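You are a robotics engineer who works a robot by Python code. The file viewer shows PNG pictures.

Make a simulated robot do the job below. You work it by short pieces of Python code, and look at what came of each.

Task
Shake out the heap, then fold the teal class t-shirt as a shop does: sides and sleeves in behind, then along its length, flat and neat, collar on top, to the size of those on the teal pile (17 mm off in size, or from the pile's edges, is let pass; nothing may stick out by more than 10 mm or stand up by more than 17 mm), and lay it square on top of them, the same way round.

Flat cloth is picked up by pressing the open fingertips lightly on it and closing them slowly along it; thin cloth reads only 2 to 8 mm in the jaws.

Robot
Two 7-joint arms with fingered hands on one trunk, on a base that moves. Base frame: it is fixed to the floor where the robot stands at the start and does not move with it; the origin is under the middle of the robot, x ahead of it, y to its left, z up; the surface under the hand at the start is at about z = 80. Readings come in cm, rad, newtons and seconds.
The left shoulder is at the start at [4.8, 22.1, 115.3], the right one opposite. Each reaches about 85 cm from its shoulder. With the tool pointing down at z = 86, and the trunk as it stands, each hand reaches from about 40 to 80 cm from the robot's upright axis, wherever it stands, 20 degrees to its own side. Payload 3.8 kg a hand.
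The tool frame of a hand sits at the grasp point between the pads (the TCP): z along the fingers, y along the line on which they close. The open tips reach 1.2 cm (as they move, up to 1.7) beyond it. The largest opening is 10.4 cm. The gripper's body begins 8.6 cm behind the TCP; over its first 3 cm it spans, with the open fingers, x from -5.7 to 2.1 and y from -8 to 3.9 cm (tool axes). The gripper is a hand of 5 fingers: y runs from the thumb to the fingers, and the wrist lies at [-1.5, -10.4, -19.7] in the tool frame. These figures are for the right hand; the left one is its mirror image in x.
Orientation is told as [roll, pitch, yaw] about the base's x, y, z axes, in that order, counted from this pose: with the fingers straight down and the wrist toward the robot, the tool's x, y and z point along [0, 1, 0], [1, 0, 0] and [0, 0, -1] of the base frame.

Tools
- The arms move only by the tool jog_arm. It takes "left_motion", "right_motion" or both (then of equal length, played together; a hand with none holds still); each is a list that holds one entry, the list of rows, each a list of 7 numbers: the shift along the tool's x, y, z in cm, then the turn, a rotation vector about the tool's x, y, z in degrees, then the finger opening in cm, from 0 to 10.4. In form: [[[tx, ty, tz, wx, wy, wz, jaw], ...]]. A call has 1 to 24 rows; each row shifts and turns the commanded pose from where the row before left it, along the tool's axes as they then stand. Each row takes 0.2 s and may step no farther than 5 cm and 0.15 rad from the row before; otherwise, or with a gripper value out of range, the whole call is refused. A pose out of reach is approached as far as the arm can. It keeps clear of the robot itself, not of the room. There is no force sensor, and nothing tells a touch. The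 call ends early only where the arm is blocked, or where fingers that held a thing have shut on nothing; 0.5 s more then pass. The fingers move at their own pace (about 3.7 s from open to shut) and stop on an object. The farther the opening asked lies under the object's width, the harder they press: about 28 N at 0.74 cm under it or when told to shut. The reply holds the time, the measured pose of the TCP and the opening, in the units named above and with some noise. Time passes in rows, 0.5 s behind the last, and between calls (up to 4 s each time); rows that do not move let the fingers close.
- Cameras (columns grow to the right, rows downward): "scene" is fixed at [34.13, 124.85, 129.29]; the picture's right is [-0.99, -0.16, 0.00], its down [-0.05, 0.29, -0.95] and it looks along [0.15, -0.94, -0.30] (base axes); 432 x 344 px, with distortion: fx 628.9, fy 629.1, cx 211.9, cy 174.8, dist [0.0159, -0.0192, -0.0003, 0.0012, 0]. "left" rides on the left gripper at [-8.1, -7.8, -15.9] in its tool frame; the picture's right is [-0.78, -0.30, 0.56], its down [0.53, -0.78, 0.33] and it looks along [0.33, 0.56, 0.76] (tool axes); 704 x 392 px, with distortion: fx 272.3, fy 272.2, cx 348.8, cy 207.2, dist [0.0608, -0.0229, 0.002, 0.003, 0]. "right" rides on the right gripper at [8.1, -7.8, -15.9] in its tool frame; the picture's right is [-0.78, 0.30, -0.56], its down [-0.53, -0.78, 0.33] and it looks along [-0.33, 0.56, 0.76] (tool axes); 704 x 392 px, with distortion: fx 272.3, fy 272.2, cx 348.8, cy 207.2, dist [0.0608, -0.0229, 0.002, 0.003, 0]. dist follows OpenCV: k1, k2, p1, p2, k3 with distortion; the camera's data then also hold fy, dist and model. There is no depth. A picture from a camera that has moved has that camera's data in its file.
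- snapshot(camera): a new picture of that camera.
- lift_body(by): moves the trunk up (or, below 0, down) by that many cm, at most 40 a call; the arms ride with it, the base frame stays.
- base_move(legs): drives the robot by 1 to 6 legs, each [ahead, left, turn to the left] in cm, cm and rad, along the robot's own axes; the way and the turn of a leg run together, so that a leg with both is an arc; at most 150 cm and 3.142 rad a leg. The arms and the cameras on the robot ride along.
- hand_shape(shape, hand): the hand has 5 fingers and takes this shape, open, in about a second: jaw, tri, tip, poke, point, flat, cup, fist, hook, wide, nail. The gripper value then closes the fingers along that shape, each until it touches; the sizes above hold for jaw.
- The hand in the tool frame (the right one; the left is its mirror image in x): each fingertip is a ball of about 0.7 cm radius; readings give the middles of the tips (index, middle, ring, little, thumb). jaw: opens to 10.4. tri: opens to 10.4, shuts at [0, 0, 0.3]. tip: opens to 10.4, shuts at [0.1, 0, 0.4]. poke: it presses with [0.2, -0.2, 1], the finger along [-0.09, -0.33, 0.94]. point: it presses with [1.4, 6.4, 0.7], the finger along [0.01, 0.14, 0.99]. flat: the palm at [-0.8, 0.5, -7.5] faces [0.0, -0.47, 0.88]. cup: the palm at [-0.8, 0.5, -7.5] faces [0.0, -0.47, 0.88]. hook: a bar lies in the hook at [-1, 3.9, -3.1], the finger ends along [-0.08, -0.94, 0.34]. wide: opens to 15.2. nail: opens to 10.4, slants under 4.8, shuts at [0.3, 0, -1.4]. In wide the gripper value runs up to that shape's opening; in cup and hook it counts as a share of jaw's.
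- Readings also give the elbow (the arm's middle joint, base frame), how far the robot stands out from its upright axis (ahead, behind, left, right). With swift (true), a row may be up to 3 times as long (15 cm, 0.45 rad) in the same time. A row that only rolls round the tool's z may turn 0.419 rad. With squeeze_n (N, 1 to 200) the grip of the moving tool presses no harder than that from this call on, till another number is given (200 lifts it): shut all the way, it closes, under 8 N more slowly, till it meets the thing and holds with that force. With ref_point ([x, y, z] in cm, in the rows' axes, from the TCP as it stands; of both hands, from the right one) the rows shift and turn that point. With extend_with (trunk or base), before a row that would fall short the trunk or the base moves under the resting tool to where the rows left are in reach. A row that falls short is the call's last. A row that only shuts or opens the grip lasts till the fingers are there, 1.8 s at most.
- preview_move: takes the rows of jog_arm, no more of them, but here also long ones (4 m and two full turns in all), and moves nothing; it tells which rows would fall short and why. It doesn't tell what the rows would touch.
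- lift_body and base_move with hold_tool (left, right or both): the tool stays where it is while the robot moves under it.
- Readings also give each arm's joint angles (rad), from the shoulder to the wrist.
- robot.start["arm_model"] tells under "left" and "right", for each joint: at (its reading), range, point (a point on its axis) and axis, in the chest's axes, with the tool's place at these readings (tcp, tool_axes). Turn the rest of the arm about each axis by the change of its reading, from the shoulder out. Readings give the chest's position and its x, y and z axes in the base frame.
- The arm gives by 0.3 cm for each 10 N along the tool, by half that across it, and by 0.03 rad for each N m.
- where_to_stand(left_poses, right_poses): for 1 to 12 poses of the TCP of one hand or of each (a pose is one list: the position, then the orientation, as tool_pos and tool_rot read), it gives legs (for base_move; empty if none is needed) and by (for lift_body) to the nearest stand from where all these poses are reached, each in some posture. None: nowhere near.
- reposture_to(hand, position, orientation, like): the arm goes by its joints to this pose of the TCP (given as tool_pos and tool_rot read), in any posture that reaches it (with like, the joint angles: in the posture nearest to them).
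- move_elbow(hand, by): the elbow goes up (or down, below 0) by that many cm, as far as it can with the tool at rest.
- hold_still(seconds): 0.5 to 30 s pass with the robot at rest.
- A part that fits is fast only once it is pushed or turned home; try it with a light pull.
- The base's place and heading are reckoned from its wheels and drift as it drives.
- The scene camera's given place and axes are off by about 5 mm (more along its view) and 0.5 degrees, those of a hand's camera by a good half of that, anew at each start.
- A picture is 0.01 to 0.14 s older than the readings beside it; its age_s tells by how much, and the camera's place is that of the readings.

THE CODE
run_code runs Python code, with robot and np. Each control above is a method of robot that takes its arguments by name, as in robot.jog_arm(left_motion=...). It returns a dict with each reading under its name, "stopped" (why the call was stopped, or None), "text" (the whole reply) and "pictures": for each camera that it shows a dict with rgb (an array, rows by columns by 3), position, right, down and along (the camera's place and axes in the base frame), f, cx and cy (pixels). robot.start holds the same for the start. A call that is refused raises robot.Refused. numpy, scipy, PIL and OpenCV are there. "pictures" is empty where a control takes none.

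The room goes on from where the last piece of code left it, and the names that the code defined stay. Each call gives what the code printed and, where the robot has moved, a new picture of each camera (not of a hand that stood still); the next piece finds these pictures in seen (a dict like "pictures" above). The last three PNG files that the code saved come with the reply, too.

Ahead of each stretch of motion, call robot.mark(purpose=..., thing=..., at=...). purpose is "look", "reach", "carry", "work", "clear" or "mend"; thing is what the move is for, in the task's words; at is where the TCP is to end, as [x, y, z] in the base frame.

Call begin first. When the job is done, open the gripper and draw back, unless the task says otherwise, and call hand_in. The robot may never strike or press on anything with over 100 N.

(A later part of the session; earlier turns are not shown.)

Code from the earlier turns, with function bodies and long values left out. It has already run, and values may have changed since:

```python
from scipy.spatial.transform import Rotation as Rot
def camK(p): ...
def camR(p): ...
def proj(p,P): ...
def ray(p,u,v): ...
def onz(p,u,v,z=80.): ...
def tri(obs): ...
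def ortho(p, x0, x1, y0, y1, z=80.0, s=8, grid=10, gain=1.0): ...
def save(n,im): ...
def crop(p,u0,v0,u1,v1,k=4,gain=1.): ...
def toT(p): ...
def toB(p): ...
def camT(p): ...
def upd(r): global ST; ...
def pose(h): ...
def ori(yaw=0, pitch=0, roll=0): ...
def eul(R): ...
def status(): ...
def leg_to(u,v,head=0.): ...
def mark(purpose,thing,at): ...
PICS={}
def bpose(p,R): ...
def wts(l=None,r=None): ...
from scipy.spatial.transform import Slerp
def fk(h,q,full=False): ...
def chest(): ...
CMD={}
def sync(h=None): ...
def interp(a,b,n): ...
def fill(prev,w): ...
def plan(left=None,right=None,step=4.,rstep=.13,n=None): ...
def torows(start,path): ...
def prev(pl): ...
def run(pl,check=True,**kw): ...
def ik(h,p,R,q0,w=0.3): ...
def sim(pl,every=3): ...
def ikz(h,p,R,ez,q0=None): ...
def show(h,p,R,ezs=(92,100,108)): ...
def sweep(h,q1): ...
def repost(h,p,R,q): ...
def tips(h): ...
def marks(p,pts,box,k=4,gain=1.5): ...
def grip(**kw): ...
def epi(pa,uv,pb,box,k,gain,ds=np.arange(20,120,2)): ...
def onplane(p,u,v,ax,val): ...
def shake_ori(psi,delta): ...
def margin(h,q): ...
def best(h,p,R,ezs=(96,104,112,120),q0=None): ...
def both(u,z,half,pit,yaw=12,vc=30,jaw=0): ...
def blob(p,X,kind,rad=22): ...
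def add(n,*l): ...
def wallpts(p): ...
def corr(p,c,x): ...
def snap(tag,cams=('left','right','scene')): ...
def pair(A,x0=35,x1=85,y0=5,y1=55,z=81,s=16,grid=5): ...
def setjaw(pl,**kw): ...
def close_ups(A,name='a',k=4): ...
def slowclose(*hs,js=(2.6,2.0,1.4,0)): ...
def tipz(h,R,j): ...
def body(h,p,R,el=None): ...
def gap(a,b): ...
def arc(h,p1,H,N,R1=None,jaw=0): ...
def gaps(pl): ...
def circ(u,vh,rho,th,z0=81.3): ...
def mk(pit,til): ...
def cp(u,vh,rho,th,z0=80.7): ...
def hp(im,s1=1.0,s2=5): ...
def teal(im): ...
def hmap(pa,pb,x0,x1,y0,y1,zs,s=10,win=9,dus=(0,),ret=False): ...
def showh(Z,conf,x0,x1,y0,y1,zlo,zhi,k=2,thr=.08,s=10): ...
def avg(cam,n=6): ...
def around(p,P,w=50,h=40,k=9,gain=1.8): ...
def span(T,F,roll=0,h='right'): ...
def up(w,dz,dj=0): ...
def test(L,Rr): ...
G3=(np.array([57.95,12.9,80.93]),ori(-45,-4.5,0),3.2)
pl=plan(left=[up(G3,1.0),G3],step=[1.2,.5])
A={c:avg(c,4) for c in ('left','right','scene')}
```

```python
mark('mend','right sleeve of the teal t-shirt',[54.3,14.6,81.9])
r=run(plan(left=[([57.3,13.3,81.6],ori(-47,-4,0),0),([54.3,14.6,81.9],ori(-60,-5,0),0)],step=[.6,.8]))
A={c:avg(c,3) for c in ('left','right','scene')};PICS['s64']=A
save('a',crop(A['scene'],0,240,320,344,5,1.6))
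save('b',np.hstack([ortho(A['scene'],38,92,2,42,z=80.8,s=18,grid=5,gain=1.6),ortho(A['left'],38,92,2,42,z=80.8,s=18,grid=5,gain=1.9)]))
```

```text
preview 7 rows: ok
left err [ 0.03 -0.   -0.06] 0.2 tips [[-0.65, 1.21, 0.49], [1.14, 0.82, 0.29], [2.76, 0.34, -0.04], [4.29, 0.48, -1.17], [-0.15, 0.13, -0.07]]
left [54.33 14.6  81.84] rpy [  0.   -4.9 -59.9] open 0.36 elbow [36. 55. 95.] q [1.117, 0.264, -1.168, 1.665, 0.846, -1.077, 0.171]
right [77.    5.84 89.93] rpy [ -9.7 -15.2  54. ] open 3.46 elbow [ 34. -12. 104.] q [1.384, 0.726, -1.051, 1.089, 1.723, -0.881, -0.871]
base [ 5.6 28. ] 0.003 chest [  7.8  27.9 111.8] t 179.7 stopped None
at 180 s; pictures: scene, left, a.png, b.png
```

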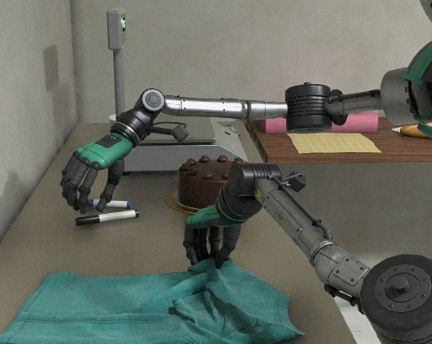

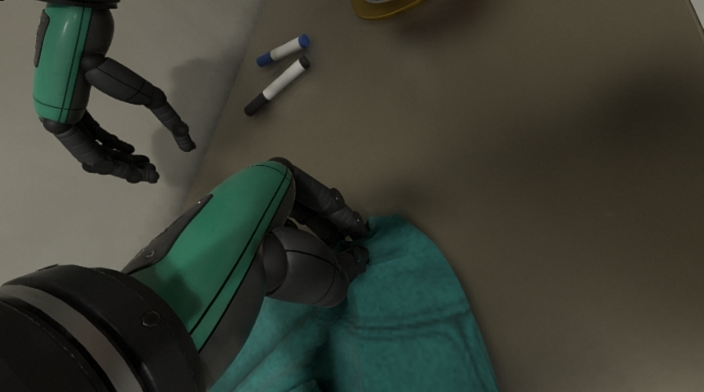

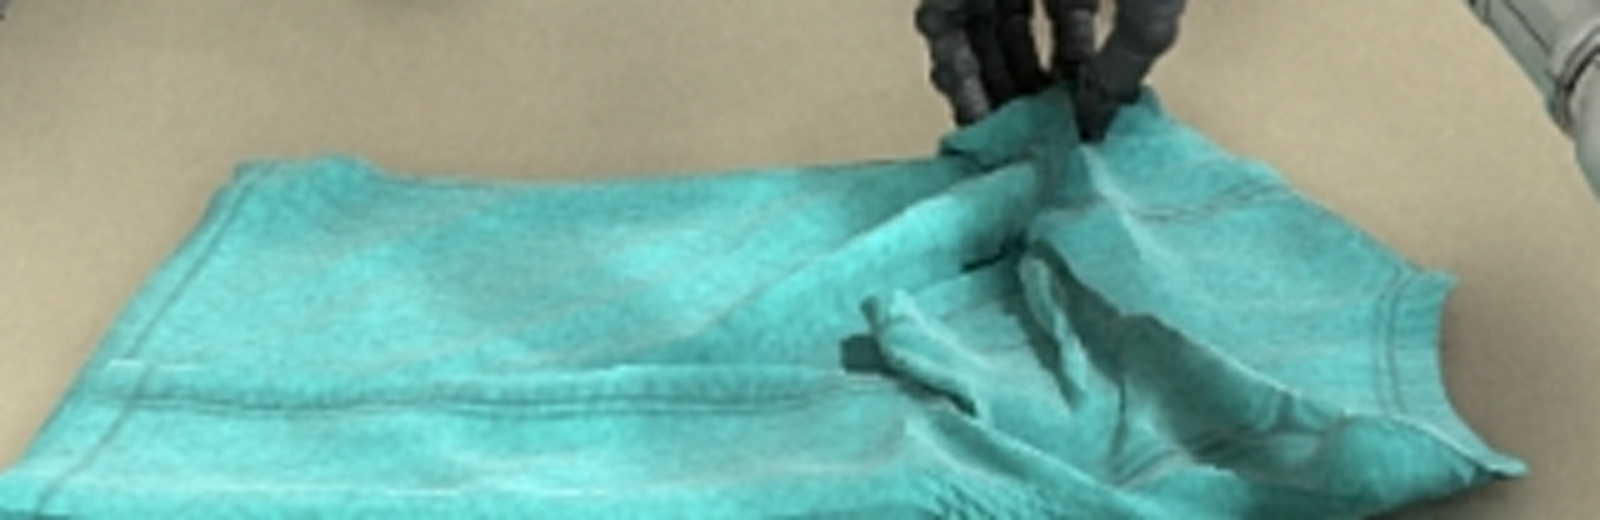

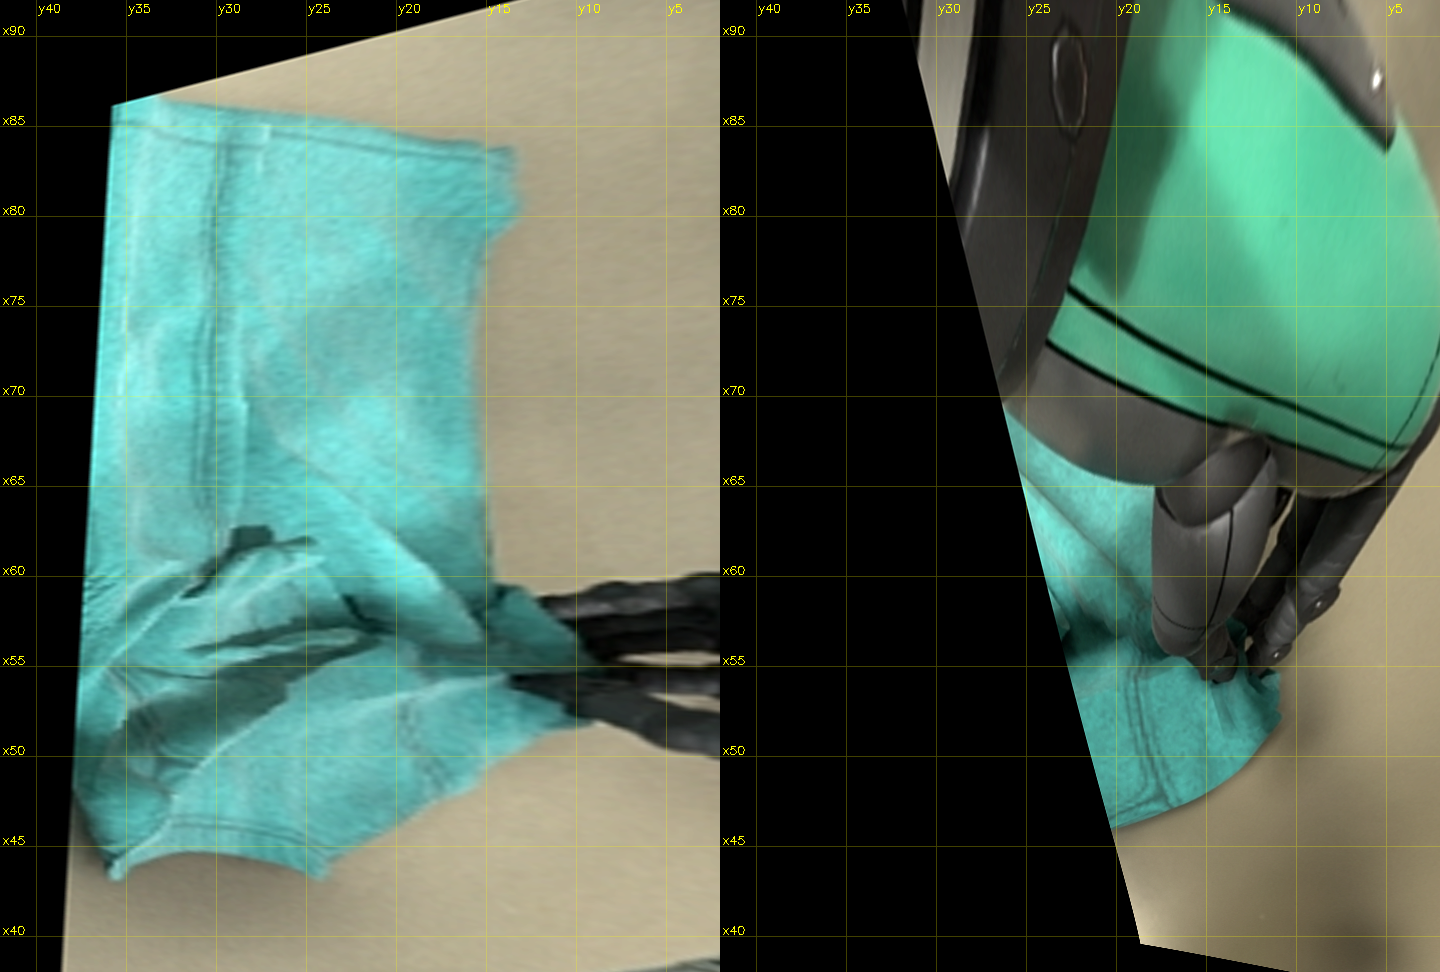

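```python
A=PICS['s64']
save('a',ortho(A['right'],62,90,8,42,z=80.7,s=36,grid=2,gain=1.5))
save('b',around(A['right'],[80,15,81],50,35,12,1.6))
save('c',around(A['scene'],[80,15,81],50,25,14,1.6))
print(A['right']['position'])
```

```text
[ 61.62924558   2.78092099 101.70629172]
at 180 s; pictures: a.png, b.png, c.png
```

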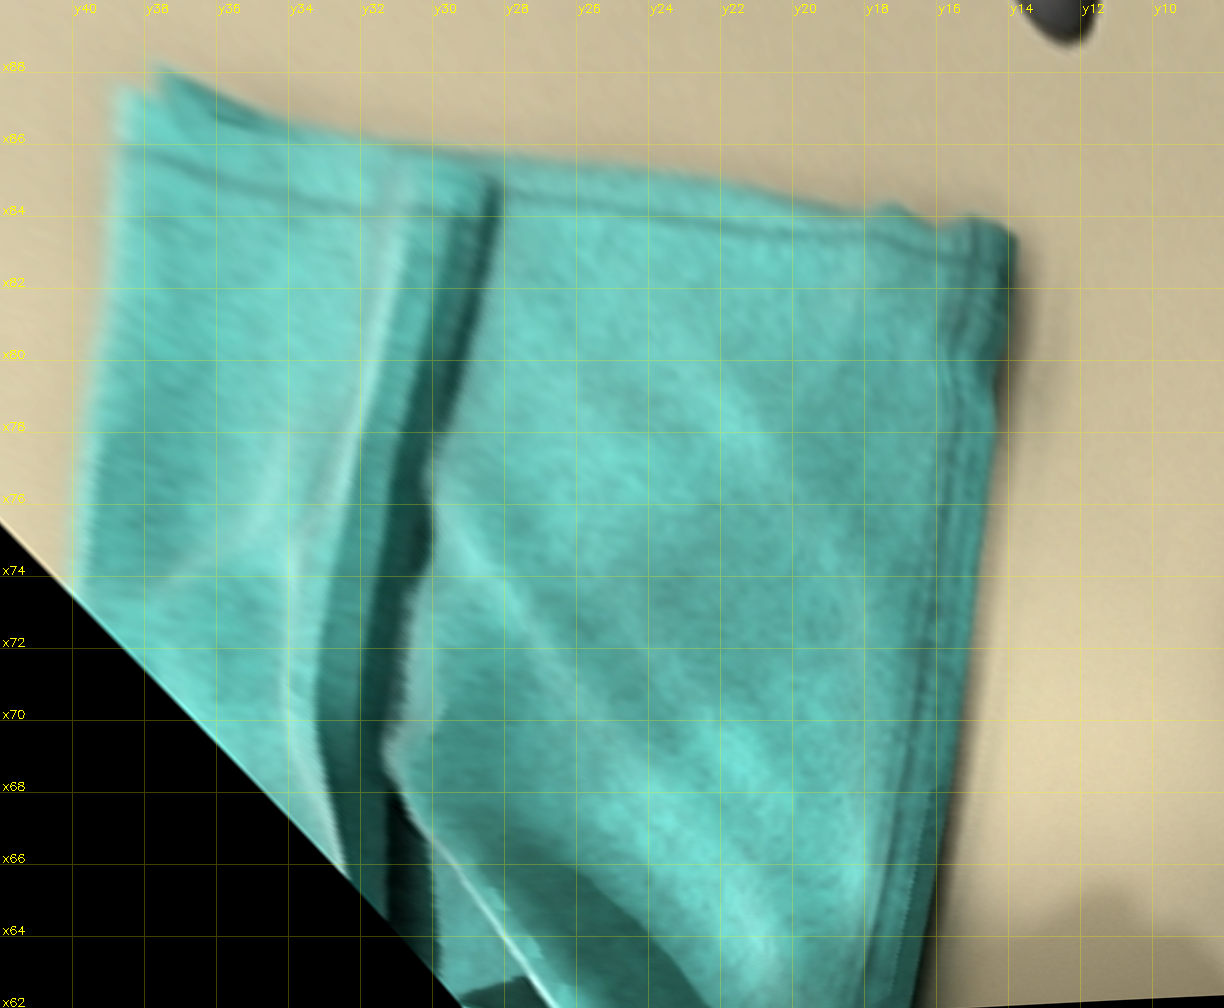

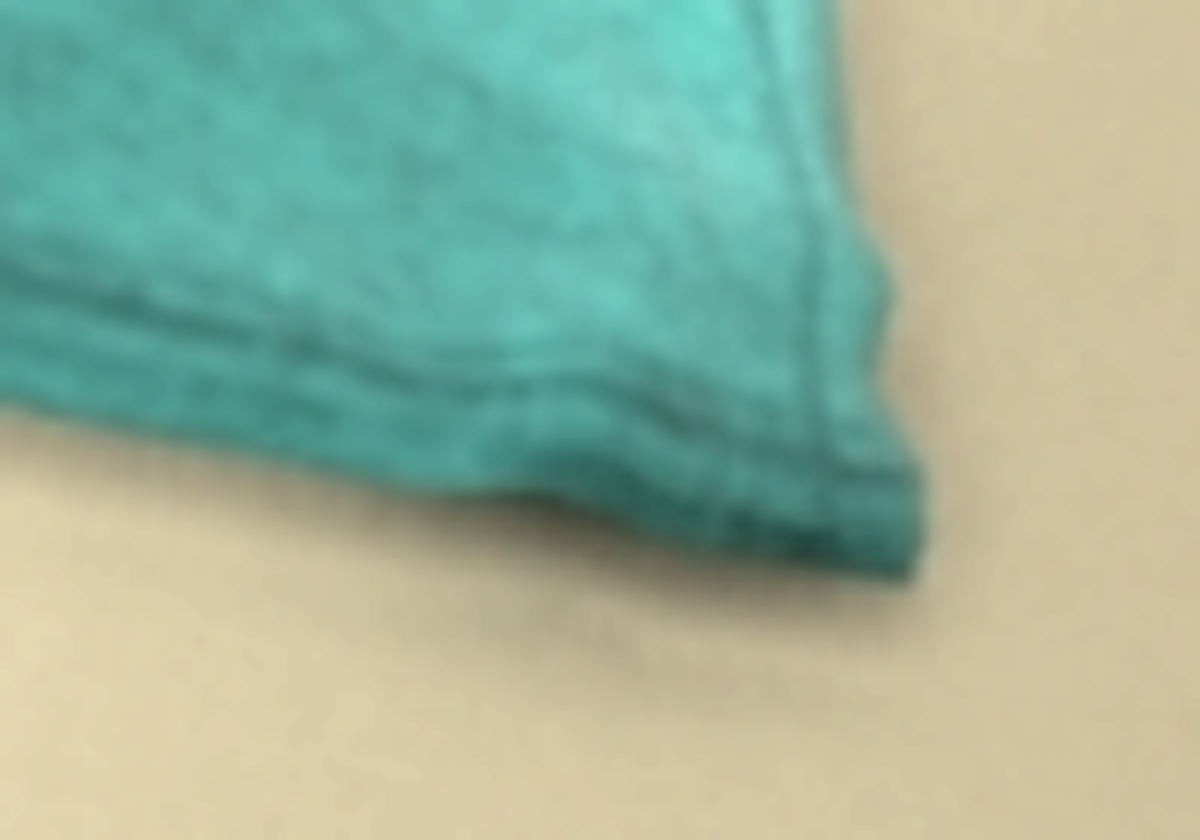

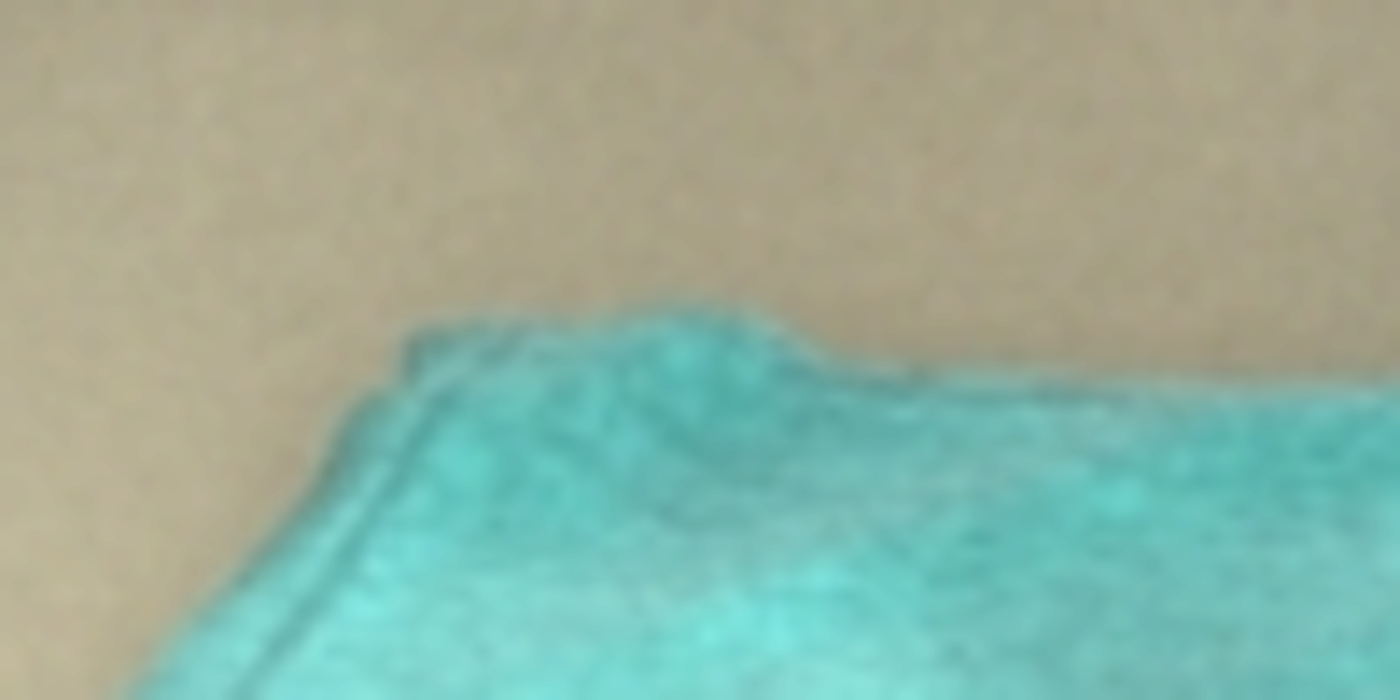

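```python
H=span([78.9,13.1,80.72],[81.7,16.2,80.88],roll=-13);print(H[0].round(2),eul(H[1]).round(1),H[2])
mark('reach','right hem corner of the teal t-shirt',H[0])
pl=plan(right=[up(H,4),up(H,1.1)],step=[3,1.5])
gaps(pl);r=run(pl)
A=snap('s65',('right','scene'));save('a',crop(A['right'],224,150,444,350,6,1.7));save('b',ortho(A['right'],72,88,8,24,z=80.7,s=50,grid=2,gain=1.6));print(tips('right').round(2))
```

```text
[80.23 14.69 81.14] [-13.   -3.6  47.9] 2.630382757595288
gaps [10.8, 8.8, 7.5, 7.0, 6.1, 5.2]
preview 6 rows: ok
right err [-0.01 -0.12 -0.05] 0.5 tips [[0.6, 1.97, 0.41], [-1.12, 2.1, 0.35], [-2.73, 2.25, 0.06], [-4.27, 2.33, -1.19], [0.01, -2.23, 0.32]]
left [54.31 14.6  81.92] rpy [  0.   -4.8 -59.8] open 0.36 elbow [36. 55. 95.] q [1.117, 0.264, -1.166, 1.667, 0.846, -1.079, 0.173]
right [80.22 14.57 82.19] rpy [-12.6  -3.7  48.1] open 2.62 elbow [ 39.  -2. 103.] q [1.447, 0.372, -1.232, 0.803, 1.386, -0.805, -0.588]
base [ 5.6 28. ] 0.004 chest [  7.8  27.9 111.8] t 181.7 stopped None
[[81.19 16.39 81.79]
 [82.5  15.35 82.23]
 [83.69 14.43 82.87]
 [84.59 13.59 84.43]
 [78.79 12.89 81.73]]
at 182 s; pictures: scene, right, a.png, b.png
```

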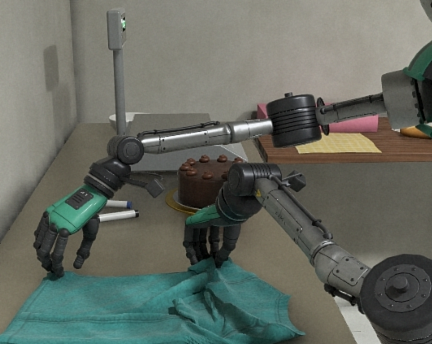

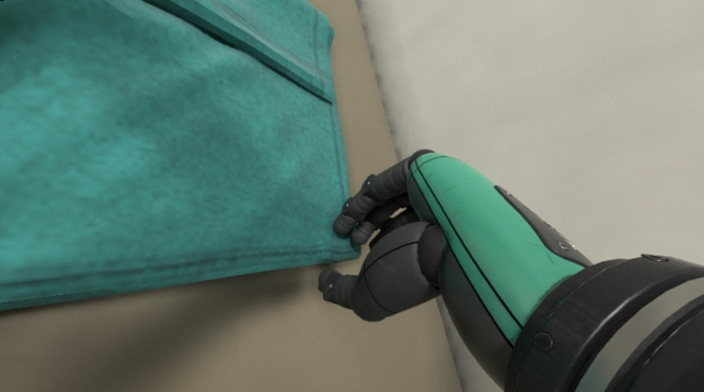

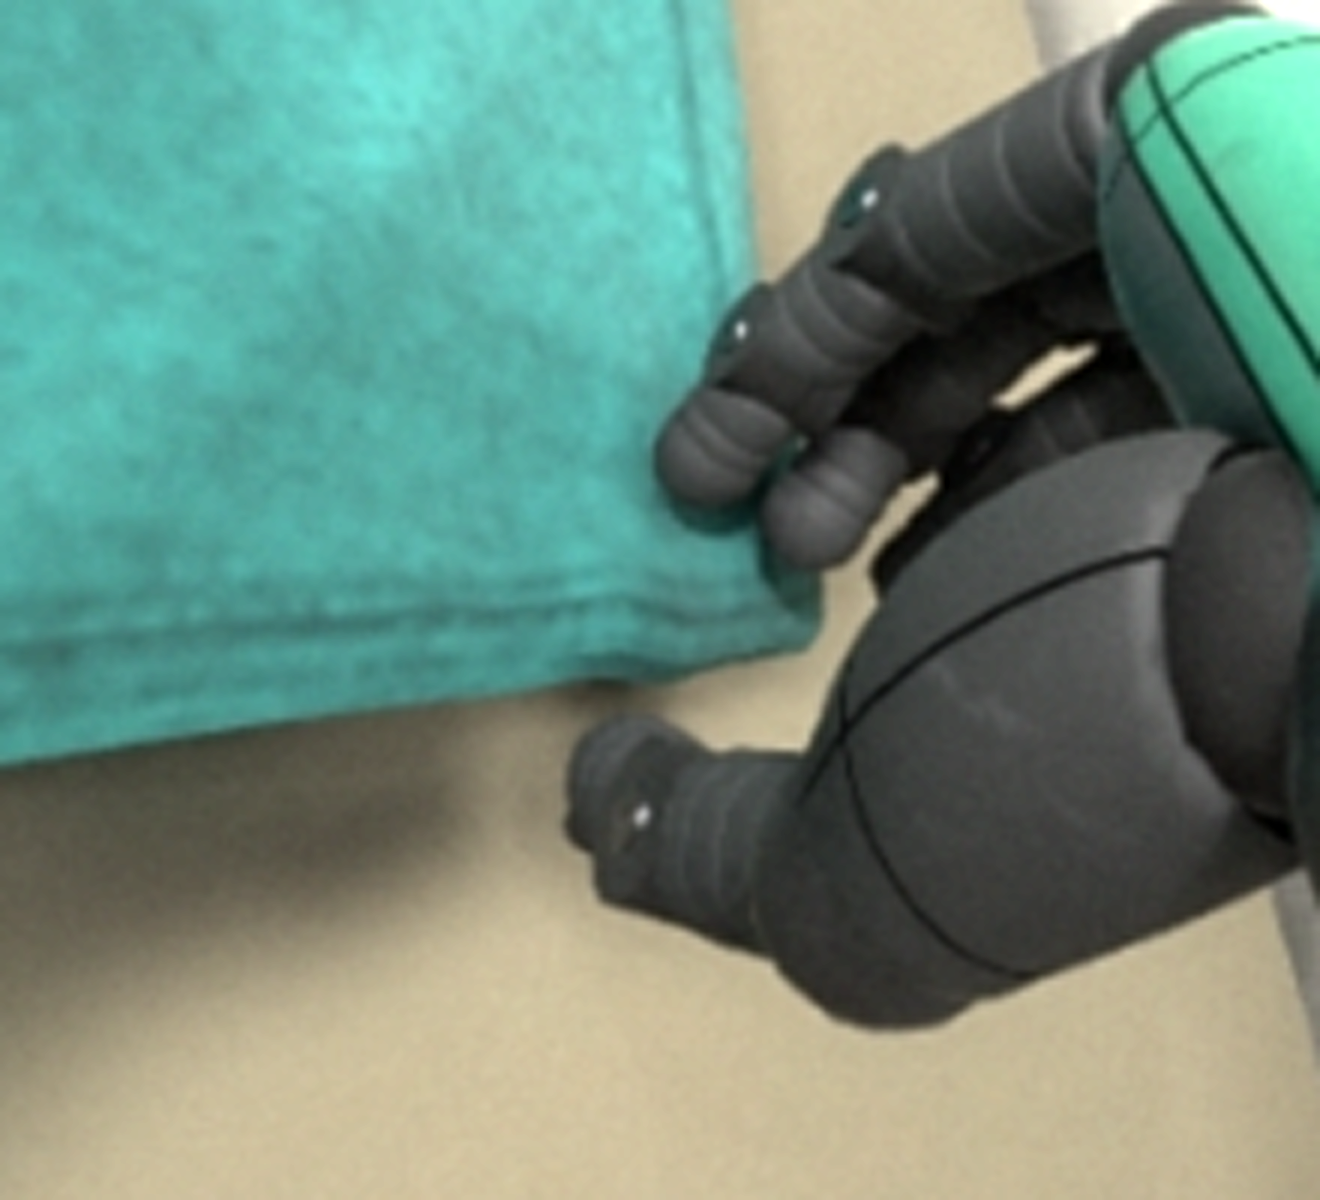

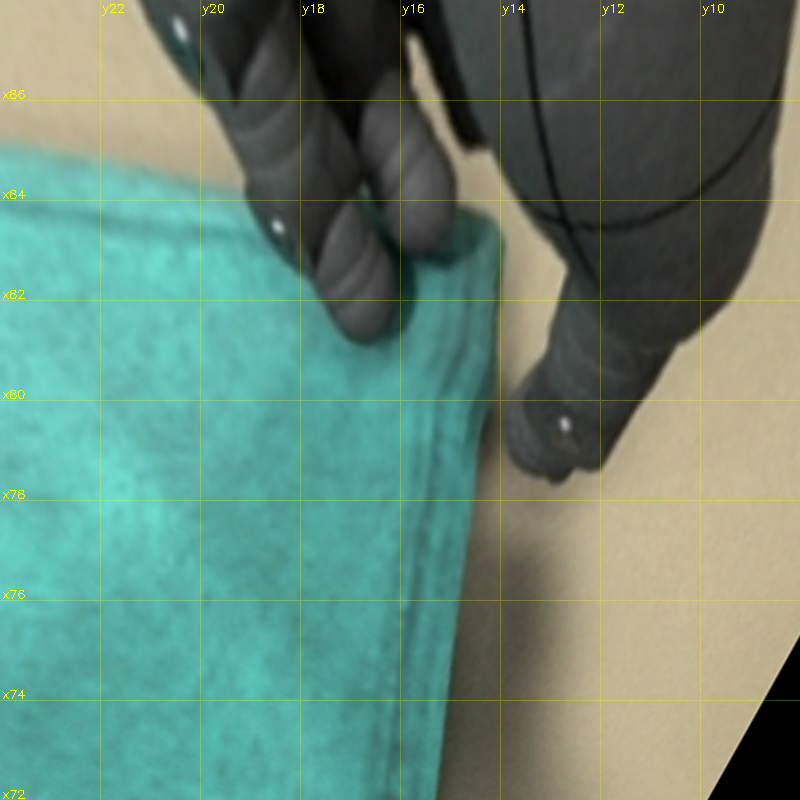

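```python
H2=(H[0]+[0,.1,-.02],H[1],H[2])
pl=plan(right=[H2],step=.6)
pl['right']+= [(H2[0],H2[1],j) for j in (H2[2],2.15,1.65,1.2)]
r=run(pl,check=False)
A=snap('s66',('right',));save('a',crop(A['right'],264,180,424,330,7,1.7));print(tips('right').round(2))
```

```text
right err [-0.04 -0.02  0.17] 0.6 tips [[0.61, 0.89, 0.3], [-1.08, 1.06, 0.28], [-2.64, 0.92, -0.03], [-4.19, 0.96, -1.22], [0.07, -0.54, 0.17]]
left [54.28 14.62 81.94] rpy [ -0.   -4.9 -59.8] open 0.36 elbow [36. 55. 95.] q [1.117, 0.264, -1.166, 1.665, 0.846, -1.079, 0.173]
right [80.18 14.76 81.29] rpy [-12.6  -3.9  48.1] open 0.86 elbow [ 39.  -2. 103.] q [1.433, 0.36, -1.229, 0.784, 1.386, -0.789, -0.602]
base [ 5.6 28. ] 0.003 chest [  7.7  27.9 111.8] t 184.0 stopped None
[[80.4  15.8  80.93]
 [81.72 14.81 81.32]
 [82.68 13.7  81.96]
 [83.57 12.82 83.46]
 [79.81 14.39 81.07]]
at 184 s; pictures: scene, right, a.png
```

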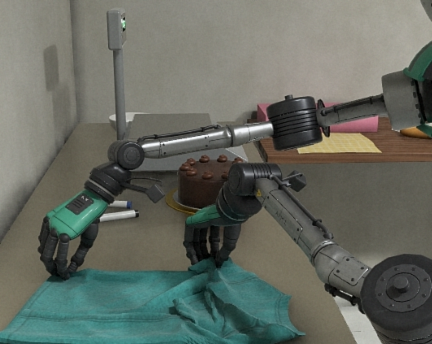

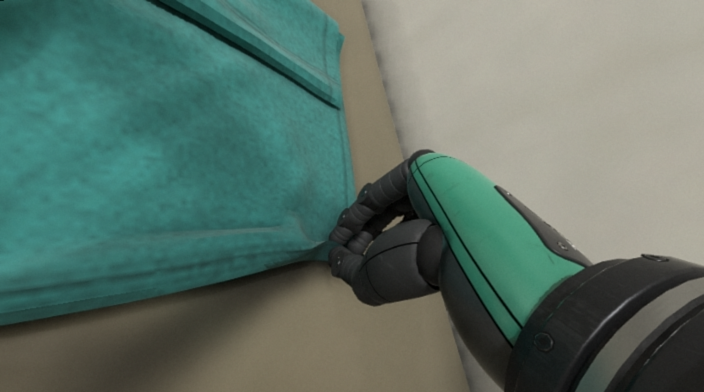

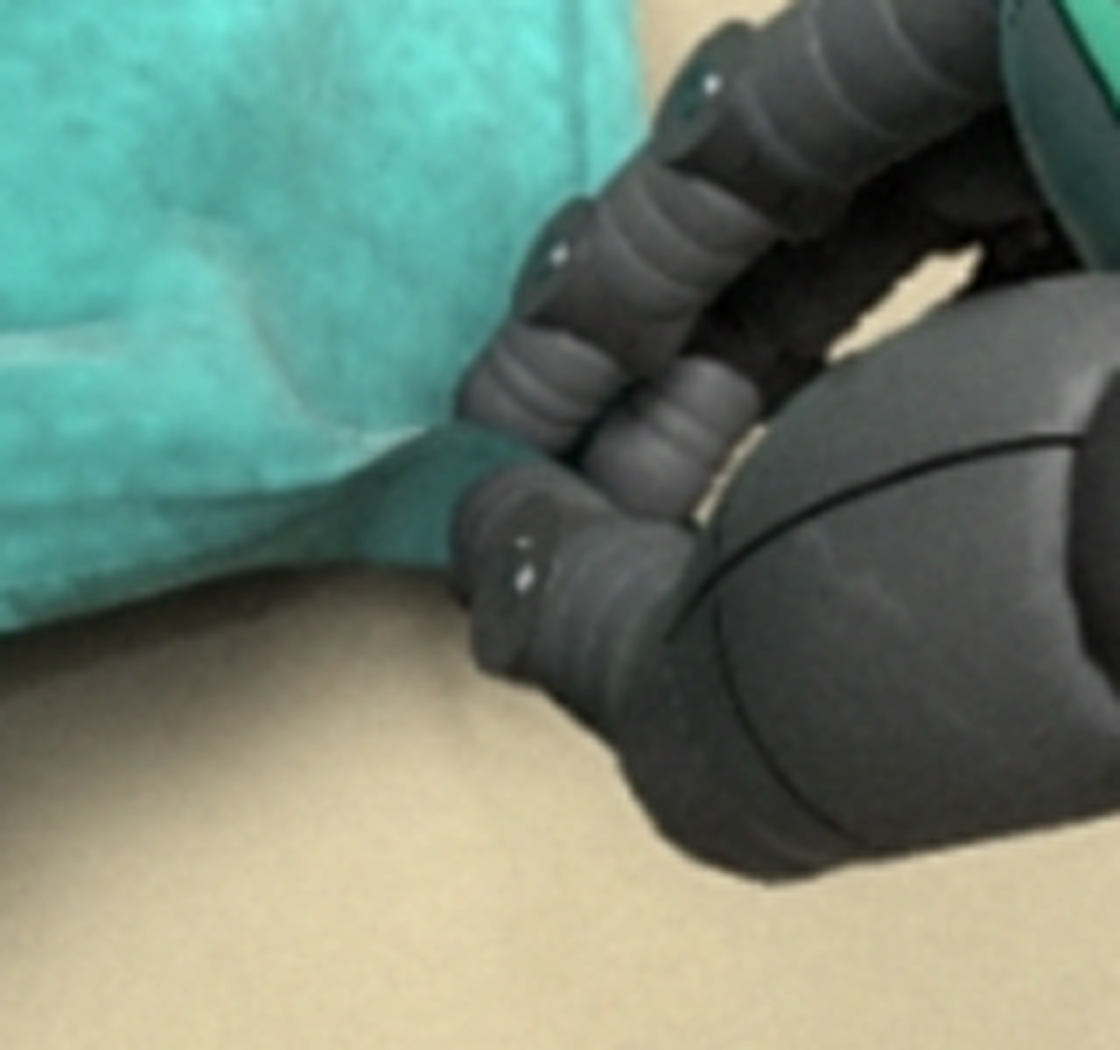

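```python
r=run({'right':[(H2[0],H2[1],0)]*2},check=False)
A=snap('s67',('right',));im1=crop(A['right'],264,180,424,330,6,1.7)
if not r['stopped']:
    mark('work','right side of the teal t-shirt',[83.2,16.4,82.2])
    r=run(plan(right=[([80.8,15,81.9],ori(46,-6,-13),0),([83.0,16.4,82.3],ori(44,-14,-13),0)],step=[.6,.7]))
A={c:avg(c,3) for c in ('left','right','scene')};PICS['s68']=A
save('a',np.hstack([im1,crop(A['right'],264,180,424,330,6,1.7)]))
save('b',crop(A['scene'],0,240,320,344,5,1.6))
save('c',np.hstack([ortho(A['scene'],38,92,2,42,z=80.8,s=18,grid=5,gain=1.6),ortho(A['right'],38,92,2,42,z=80.8,s=18,grid=5,gain=1.5)]))
```

```text
right err [-0.05 -0.    0.22] 0.6 tips [[0.6, 0.86, 0.38], [-1.1, 0.6, 0.25], [-2.67, 0.35, 0.02], [-4.3, 0.58, -1.2], [-0.03, -0.37, 0.09]]
left [54.27 14.62 81.94] rpy [ -0.   -4.9 -59.8] open 0.36 elbow [36. 55. 95.] q [1.117, 0.264, -1.166, 1.665, 0.846, -1.079, 0.173]
right [80.18 14.78 81.34] rpy [-12.6  -3.9  48.1] open 0.19 elbow [ 39.  -2. 103.] q [1.433, 0.36, -1.227, 0.784, 1.386, -0.789, -0.602]
base [ 5.6 28. ] 0.004 chest [  7.7  27.9 111.8] t 185.4 stopped None
preview 6 rows: ok
right err [-0.06 -0.13  0.02] 0.4 tips [[0.6, 0.86, 0.38], [-1.1, 0.6, 0.25], [-2.63, 0.2, 0.06], [-4.33, 0.39, -1.2], [-0.02, -0.31, 0.05]]
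left [54.35 14.61 81.92] rpy [  0.   -4.8 -59.8] open 0.36 elbow [36. 55. 95.] q [1.119, 0.264, -1.166, 1.667, 0.848, -1.08, 0.173]
right [82.94 16.27 82.32] rpy [-12.6 -14.   44. ] open 0.1 elbow [ 39.  -1. 102.] q [1.412, 0.346, -1.218, 0.761, 1.424, -0.6, -0.574]
base [ 5.6 28. ] 0.003 chest [  7.8  27.9 111.8] t 187.2 stopped None
at 187 s; pictures: scene, right, a.png, b.png, c.png
```

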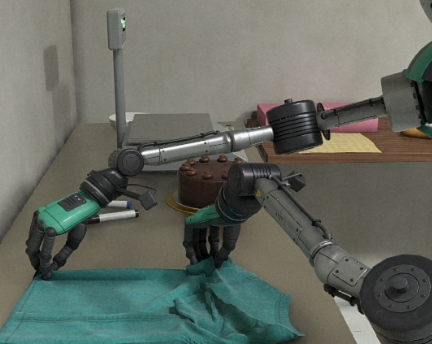

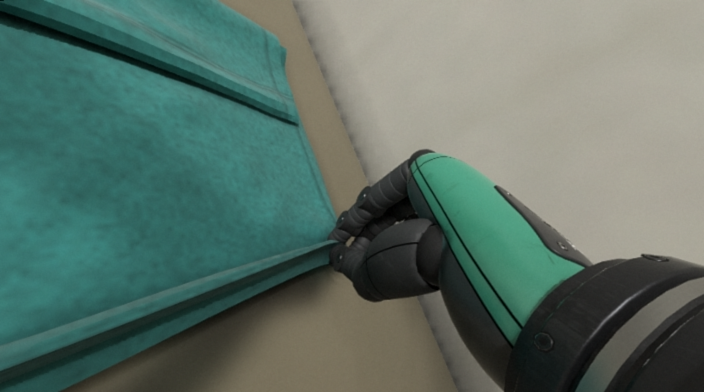

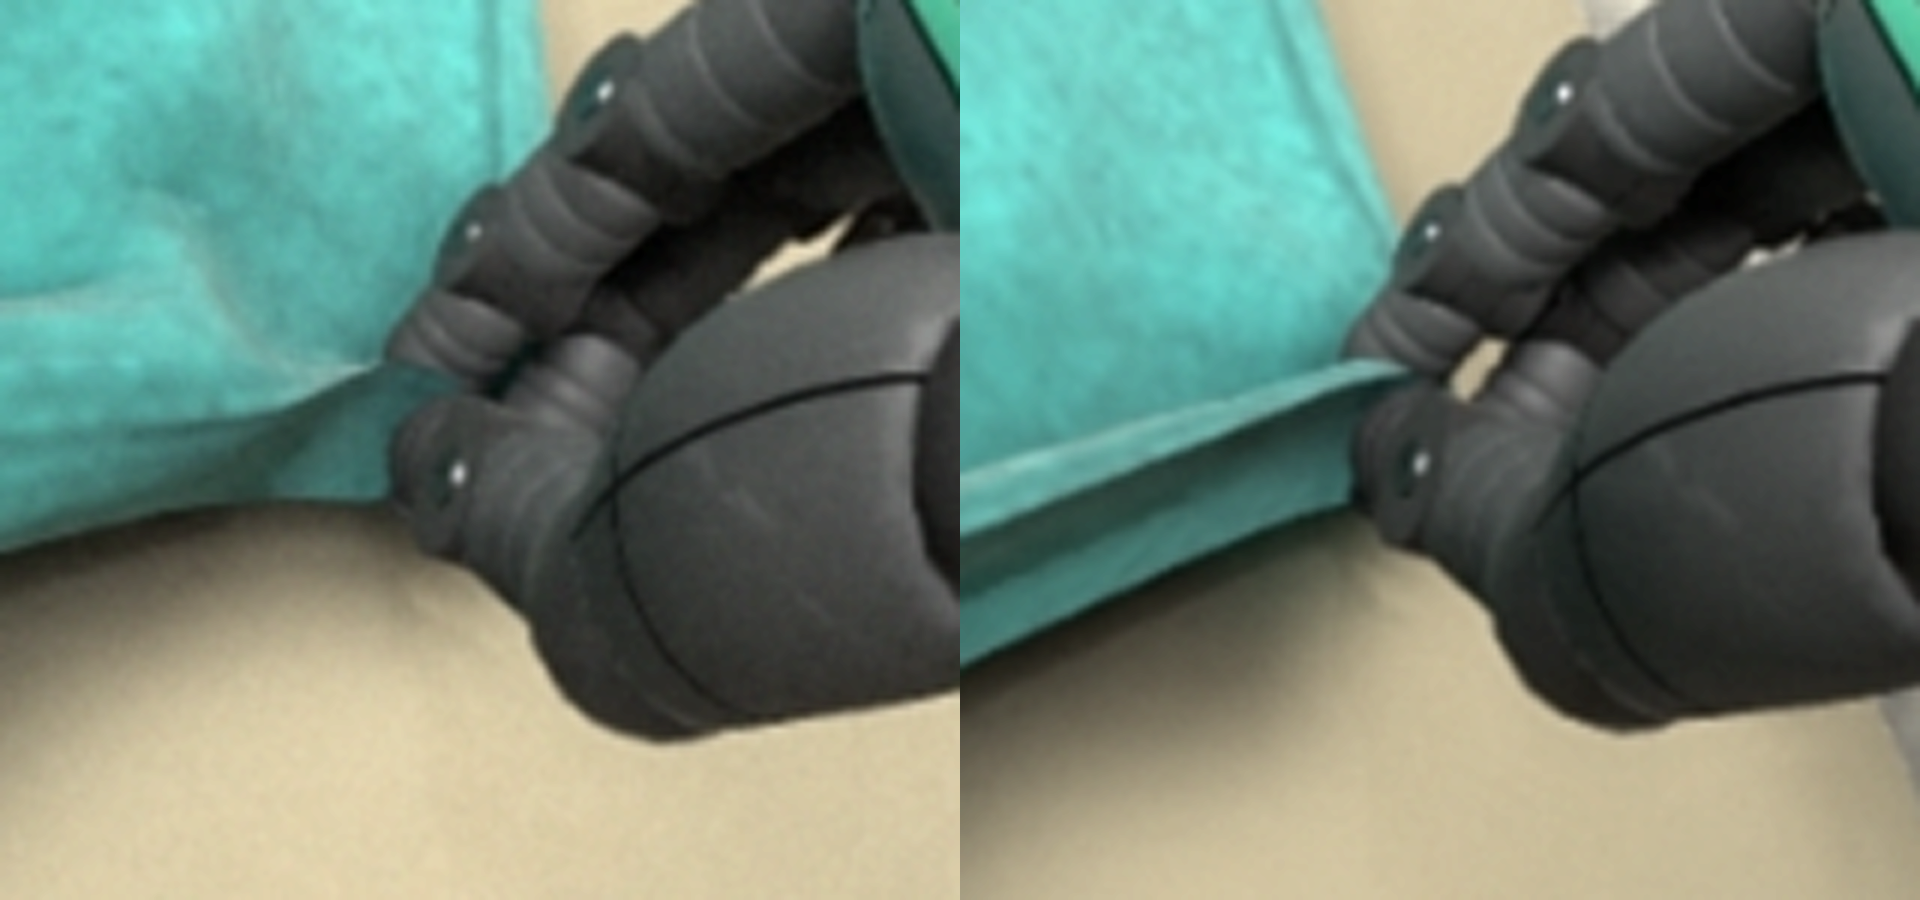

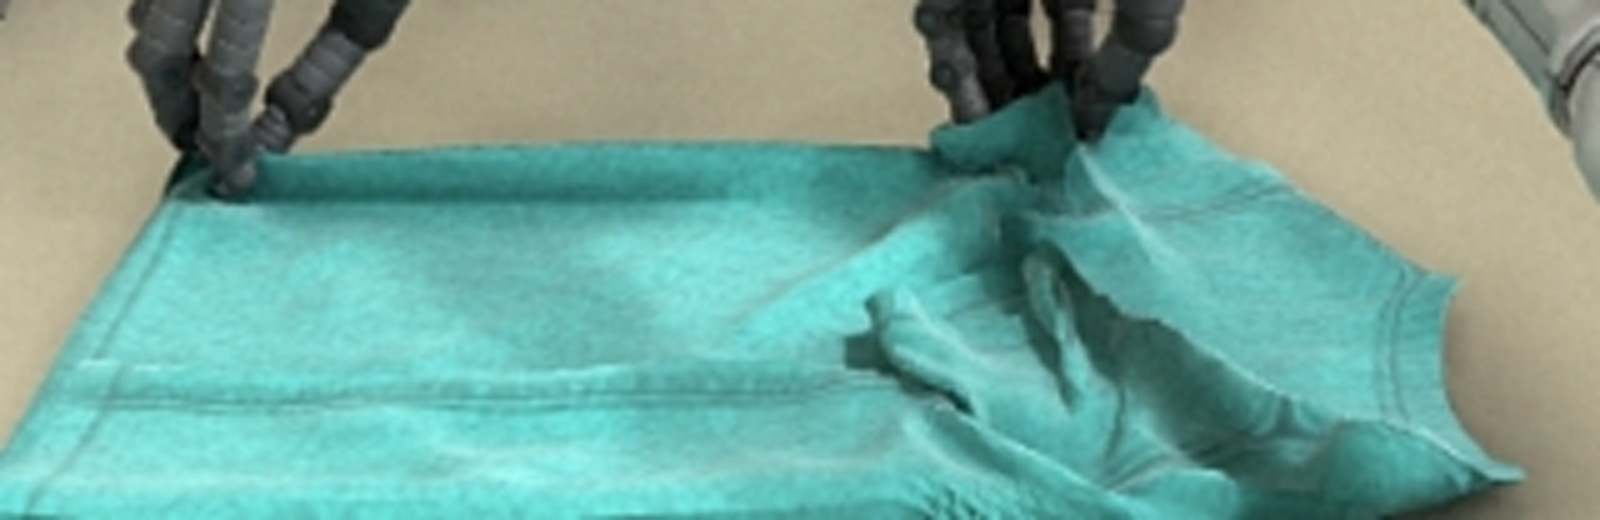

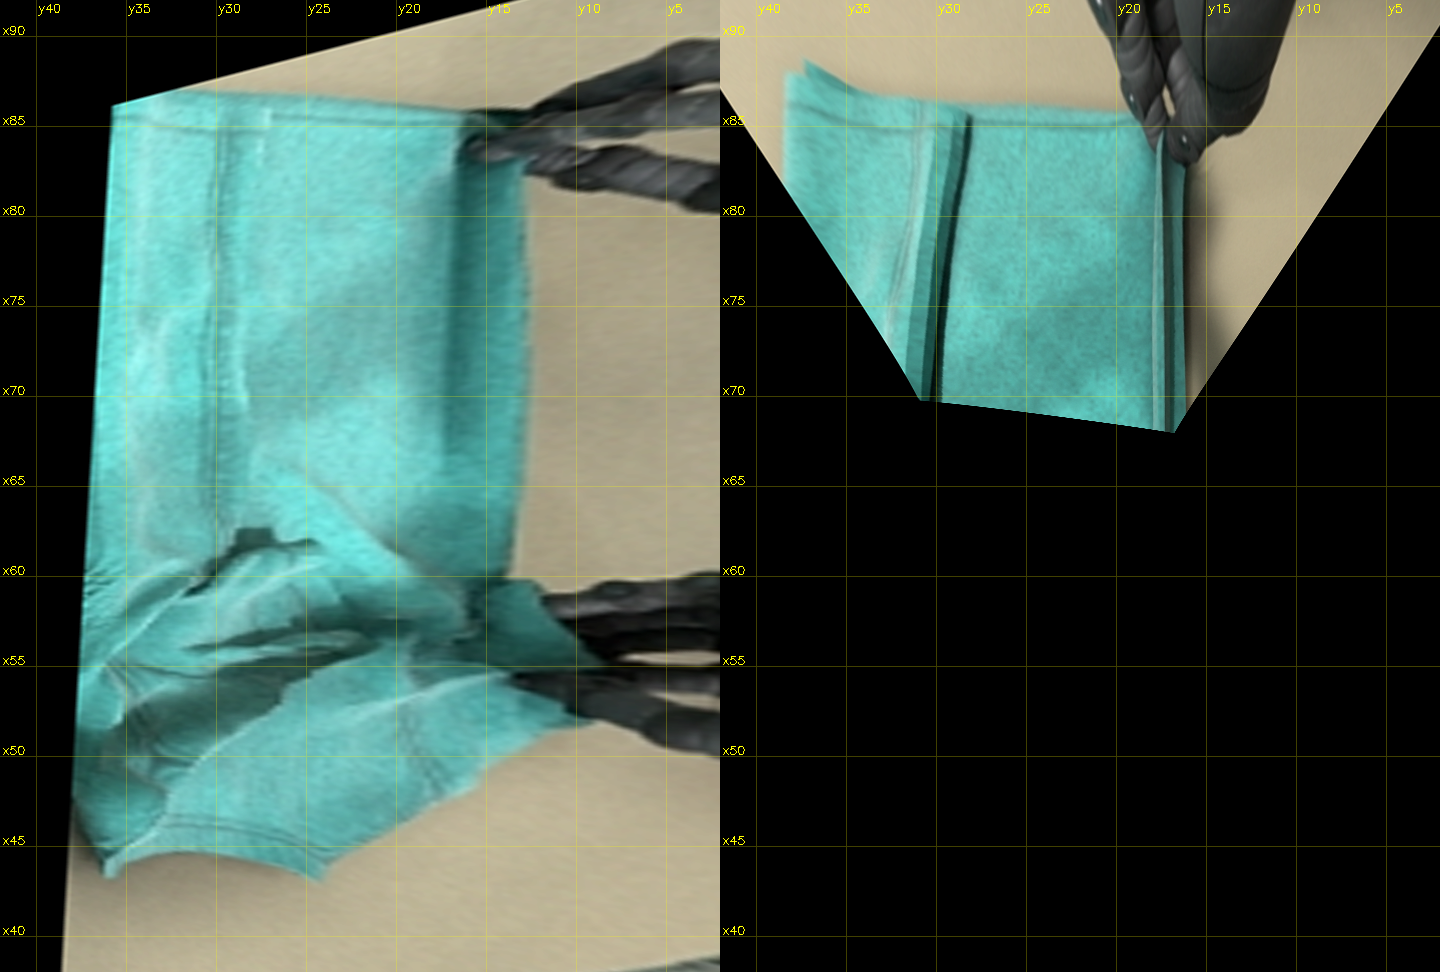

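```python
def slerpR(a,b,t): return Slerp([0,1],Rot.from_matrix([a,b]))(t).as_matrix()
def foldpts(ths):
    L=[];Rr=[]
    for th in ths:
        t=th/180;c,s_=np.cos(np.radians(th)),np.sin(np.radians(th))
        rl=np.interp(th,[15,45,90,180],[8.0,8.0,7.6,7.3]);rr=np.interp(th,[15,90,180],[4.9,4.5,4.2])
        L.append((np.array([54.6,21.4-rl*c,80.9+rl*s_+np.interp(th,[90,180],[0,2.0])]),ori(np.interp(th,[15,180],[-60,-80]),np.interp(th,[15,60,150],[-5,-8,-45]),0),0))
        Rr.append((np.array([82.7,20.8-rr*c,81.0+rr*s_+np.interp(th,[15,40,90,180],[.3,0,0,1.2])]),ori(np.interp(th,[15,180],[44,38]),np.interp(th,[15,150],[-14,-6]),np.interp(th,[15,150],[-13,-28])),0))
    return {'left':L,'right':Rr}
full=foldpts(np.arange(18,181,9));gaps(full);prev(full)
mark('work','right side and sleeve of the teal t-shirt',full['left'][-1][0])
r=run(foldpts(np.arange(18,100,9)))
A={c:avg(c,3) for c in ('left','right','scene')};PICS['s69']=A
save('b',crop(A['scene'],0,200,320,344,5,1.6))
```

```text
gaps [4.7, 4.5, 4.4, 4.3, 4.3, 4.2, 4.2, 4.2, 4.3, 4.3, 4.4, 4.5, 4.7, 4.8, 4.8, 4.9, 5.0, 5.0, 5.0]
preview 19 rows: ok
preview 10 rows: ok
left err [0.07 0.06 0.  ] 0.2 tips [[-0.65, 1.21, 0.49], [1.14, 0.82, 0.29], [2.84, 0.34, -0.01], [4.29, 0.48, -1.17], [-0.15, 0.13, -0.07]]
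right err [-0.07 -0.21  0.04] 0.4 tips [[0.6, 0.86, 0.38], [-1.1, 0.6, 0.25], [-2.63, 0.2, 0.06], [-4.33, 0.39, -1.2], [-0.02, -0.31, 0.05]]
left [54.67 22.64 88.58] rpy [ -0.1 -24.1 -70.3] open 0.36 elbow [31. 65. 94.] q [0.958, 0.613, -0.911, 1.908, 1.283, -0.834, -0.309]
right [82.63 21.29 85.57] rpy [-22.1  -9.1  41.3] open 0.1 elbow [ 40.   1. 105.] q [1.517, 0.267, -1.375, 0.883, 0.97, -0.693, -0.054]
base [ 5.6 28. ] 0.003 chest [  7.8  27.9 111.8] t 189.7 stopped None
at 190 s; pictures: scene, right, left, b.png
```

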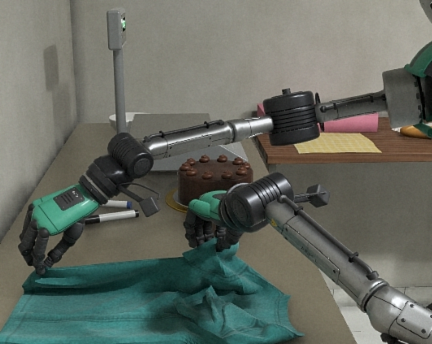

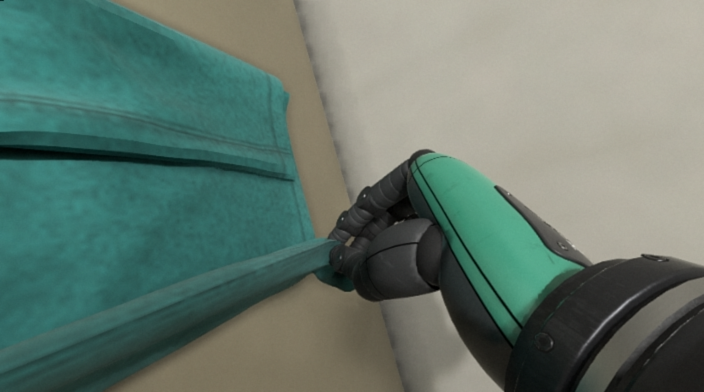

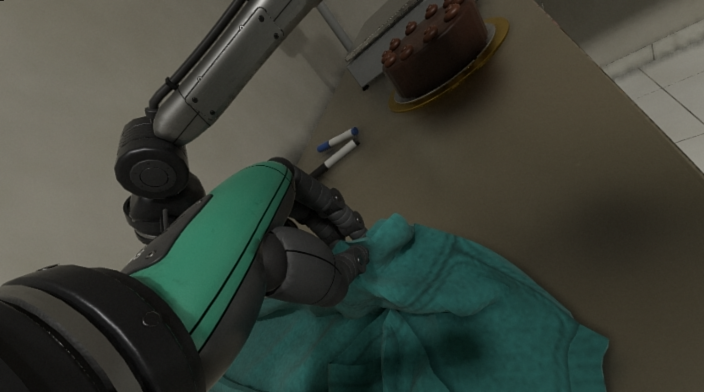

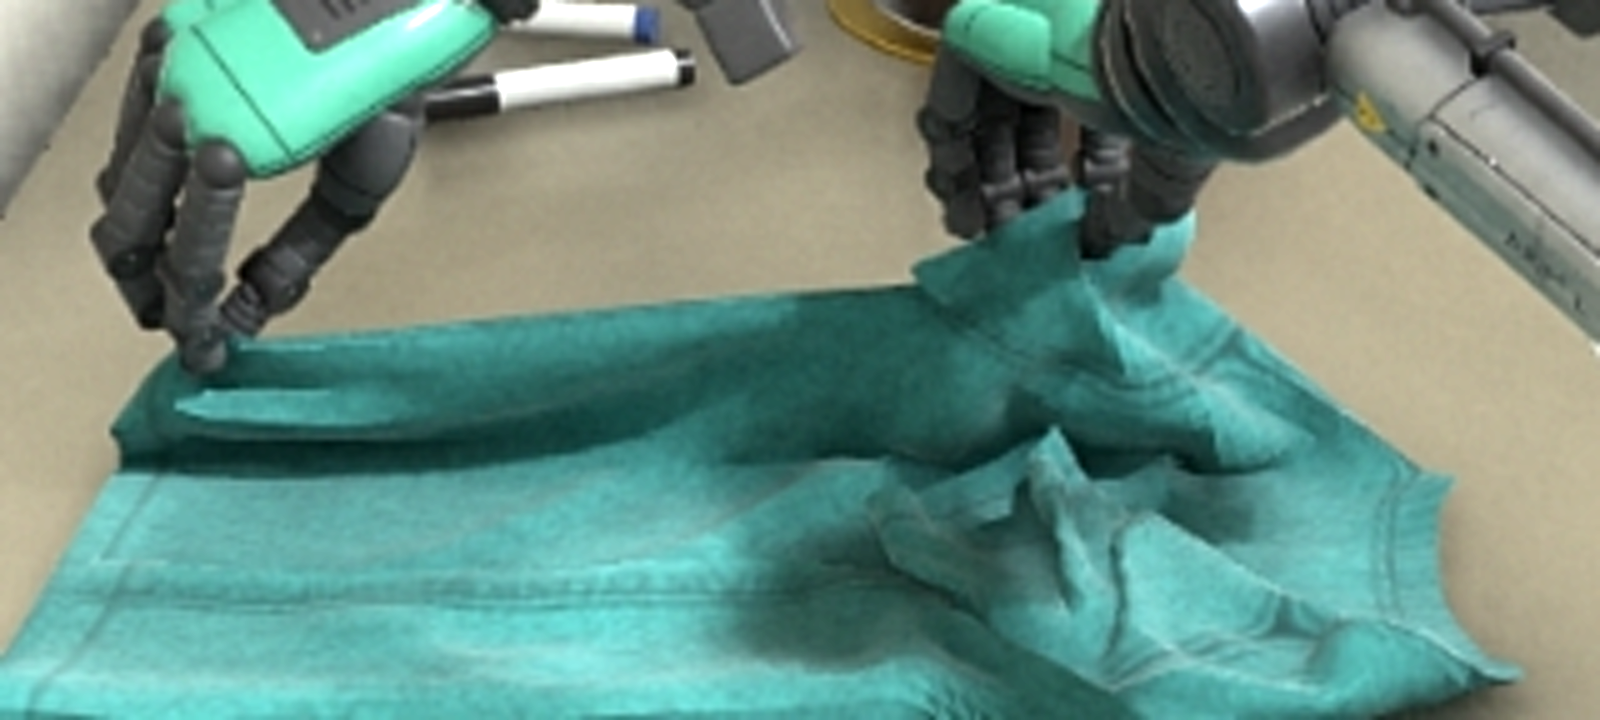

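```python
save('a',crop(A['left'],200,180,640,392,4,2.3))
save('b',crop(A['right'],0,0,440,392,3,1.7))
save('c',pair(A,38,92,8,44,z=80.9,s=20))
print(A['left']['position'],A['right']['position'])
```

```text
[ 42.41550992  32.80766079 100.26397792] [66.35945094 24.99153999 95.94832498]
at 190 s; pictures: a.png, b.png, c.png
```

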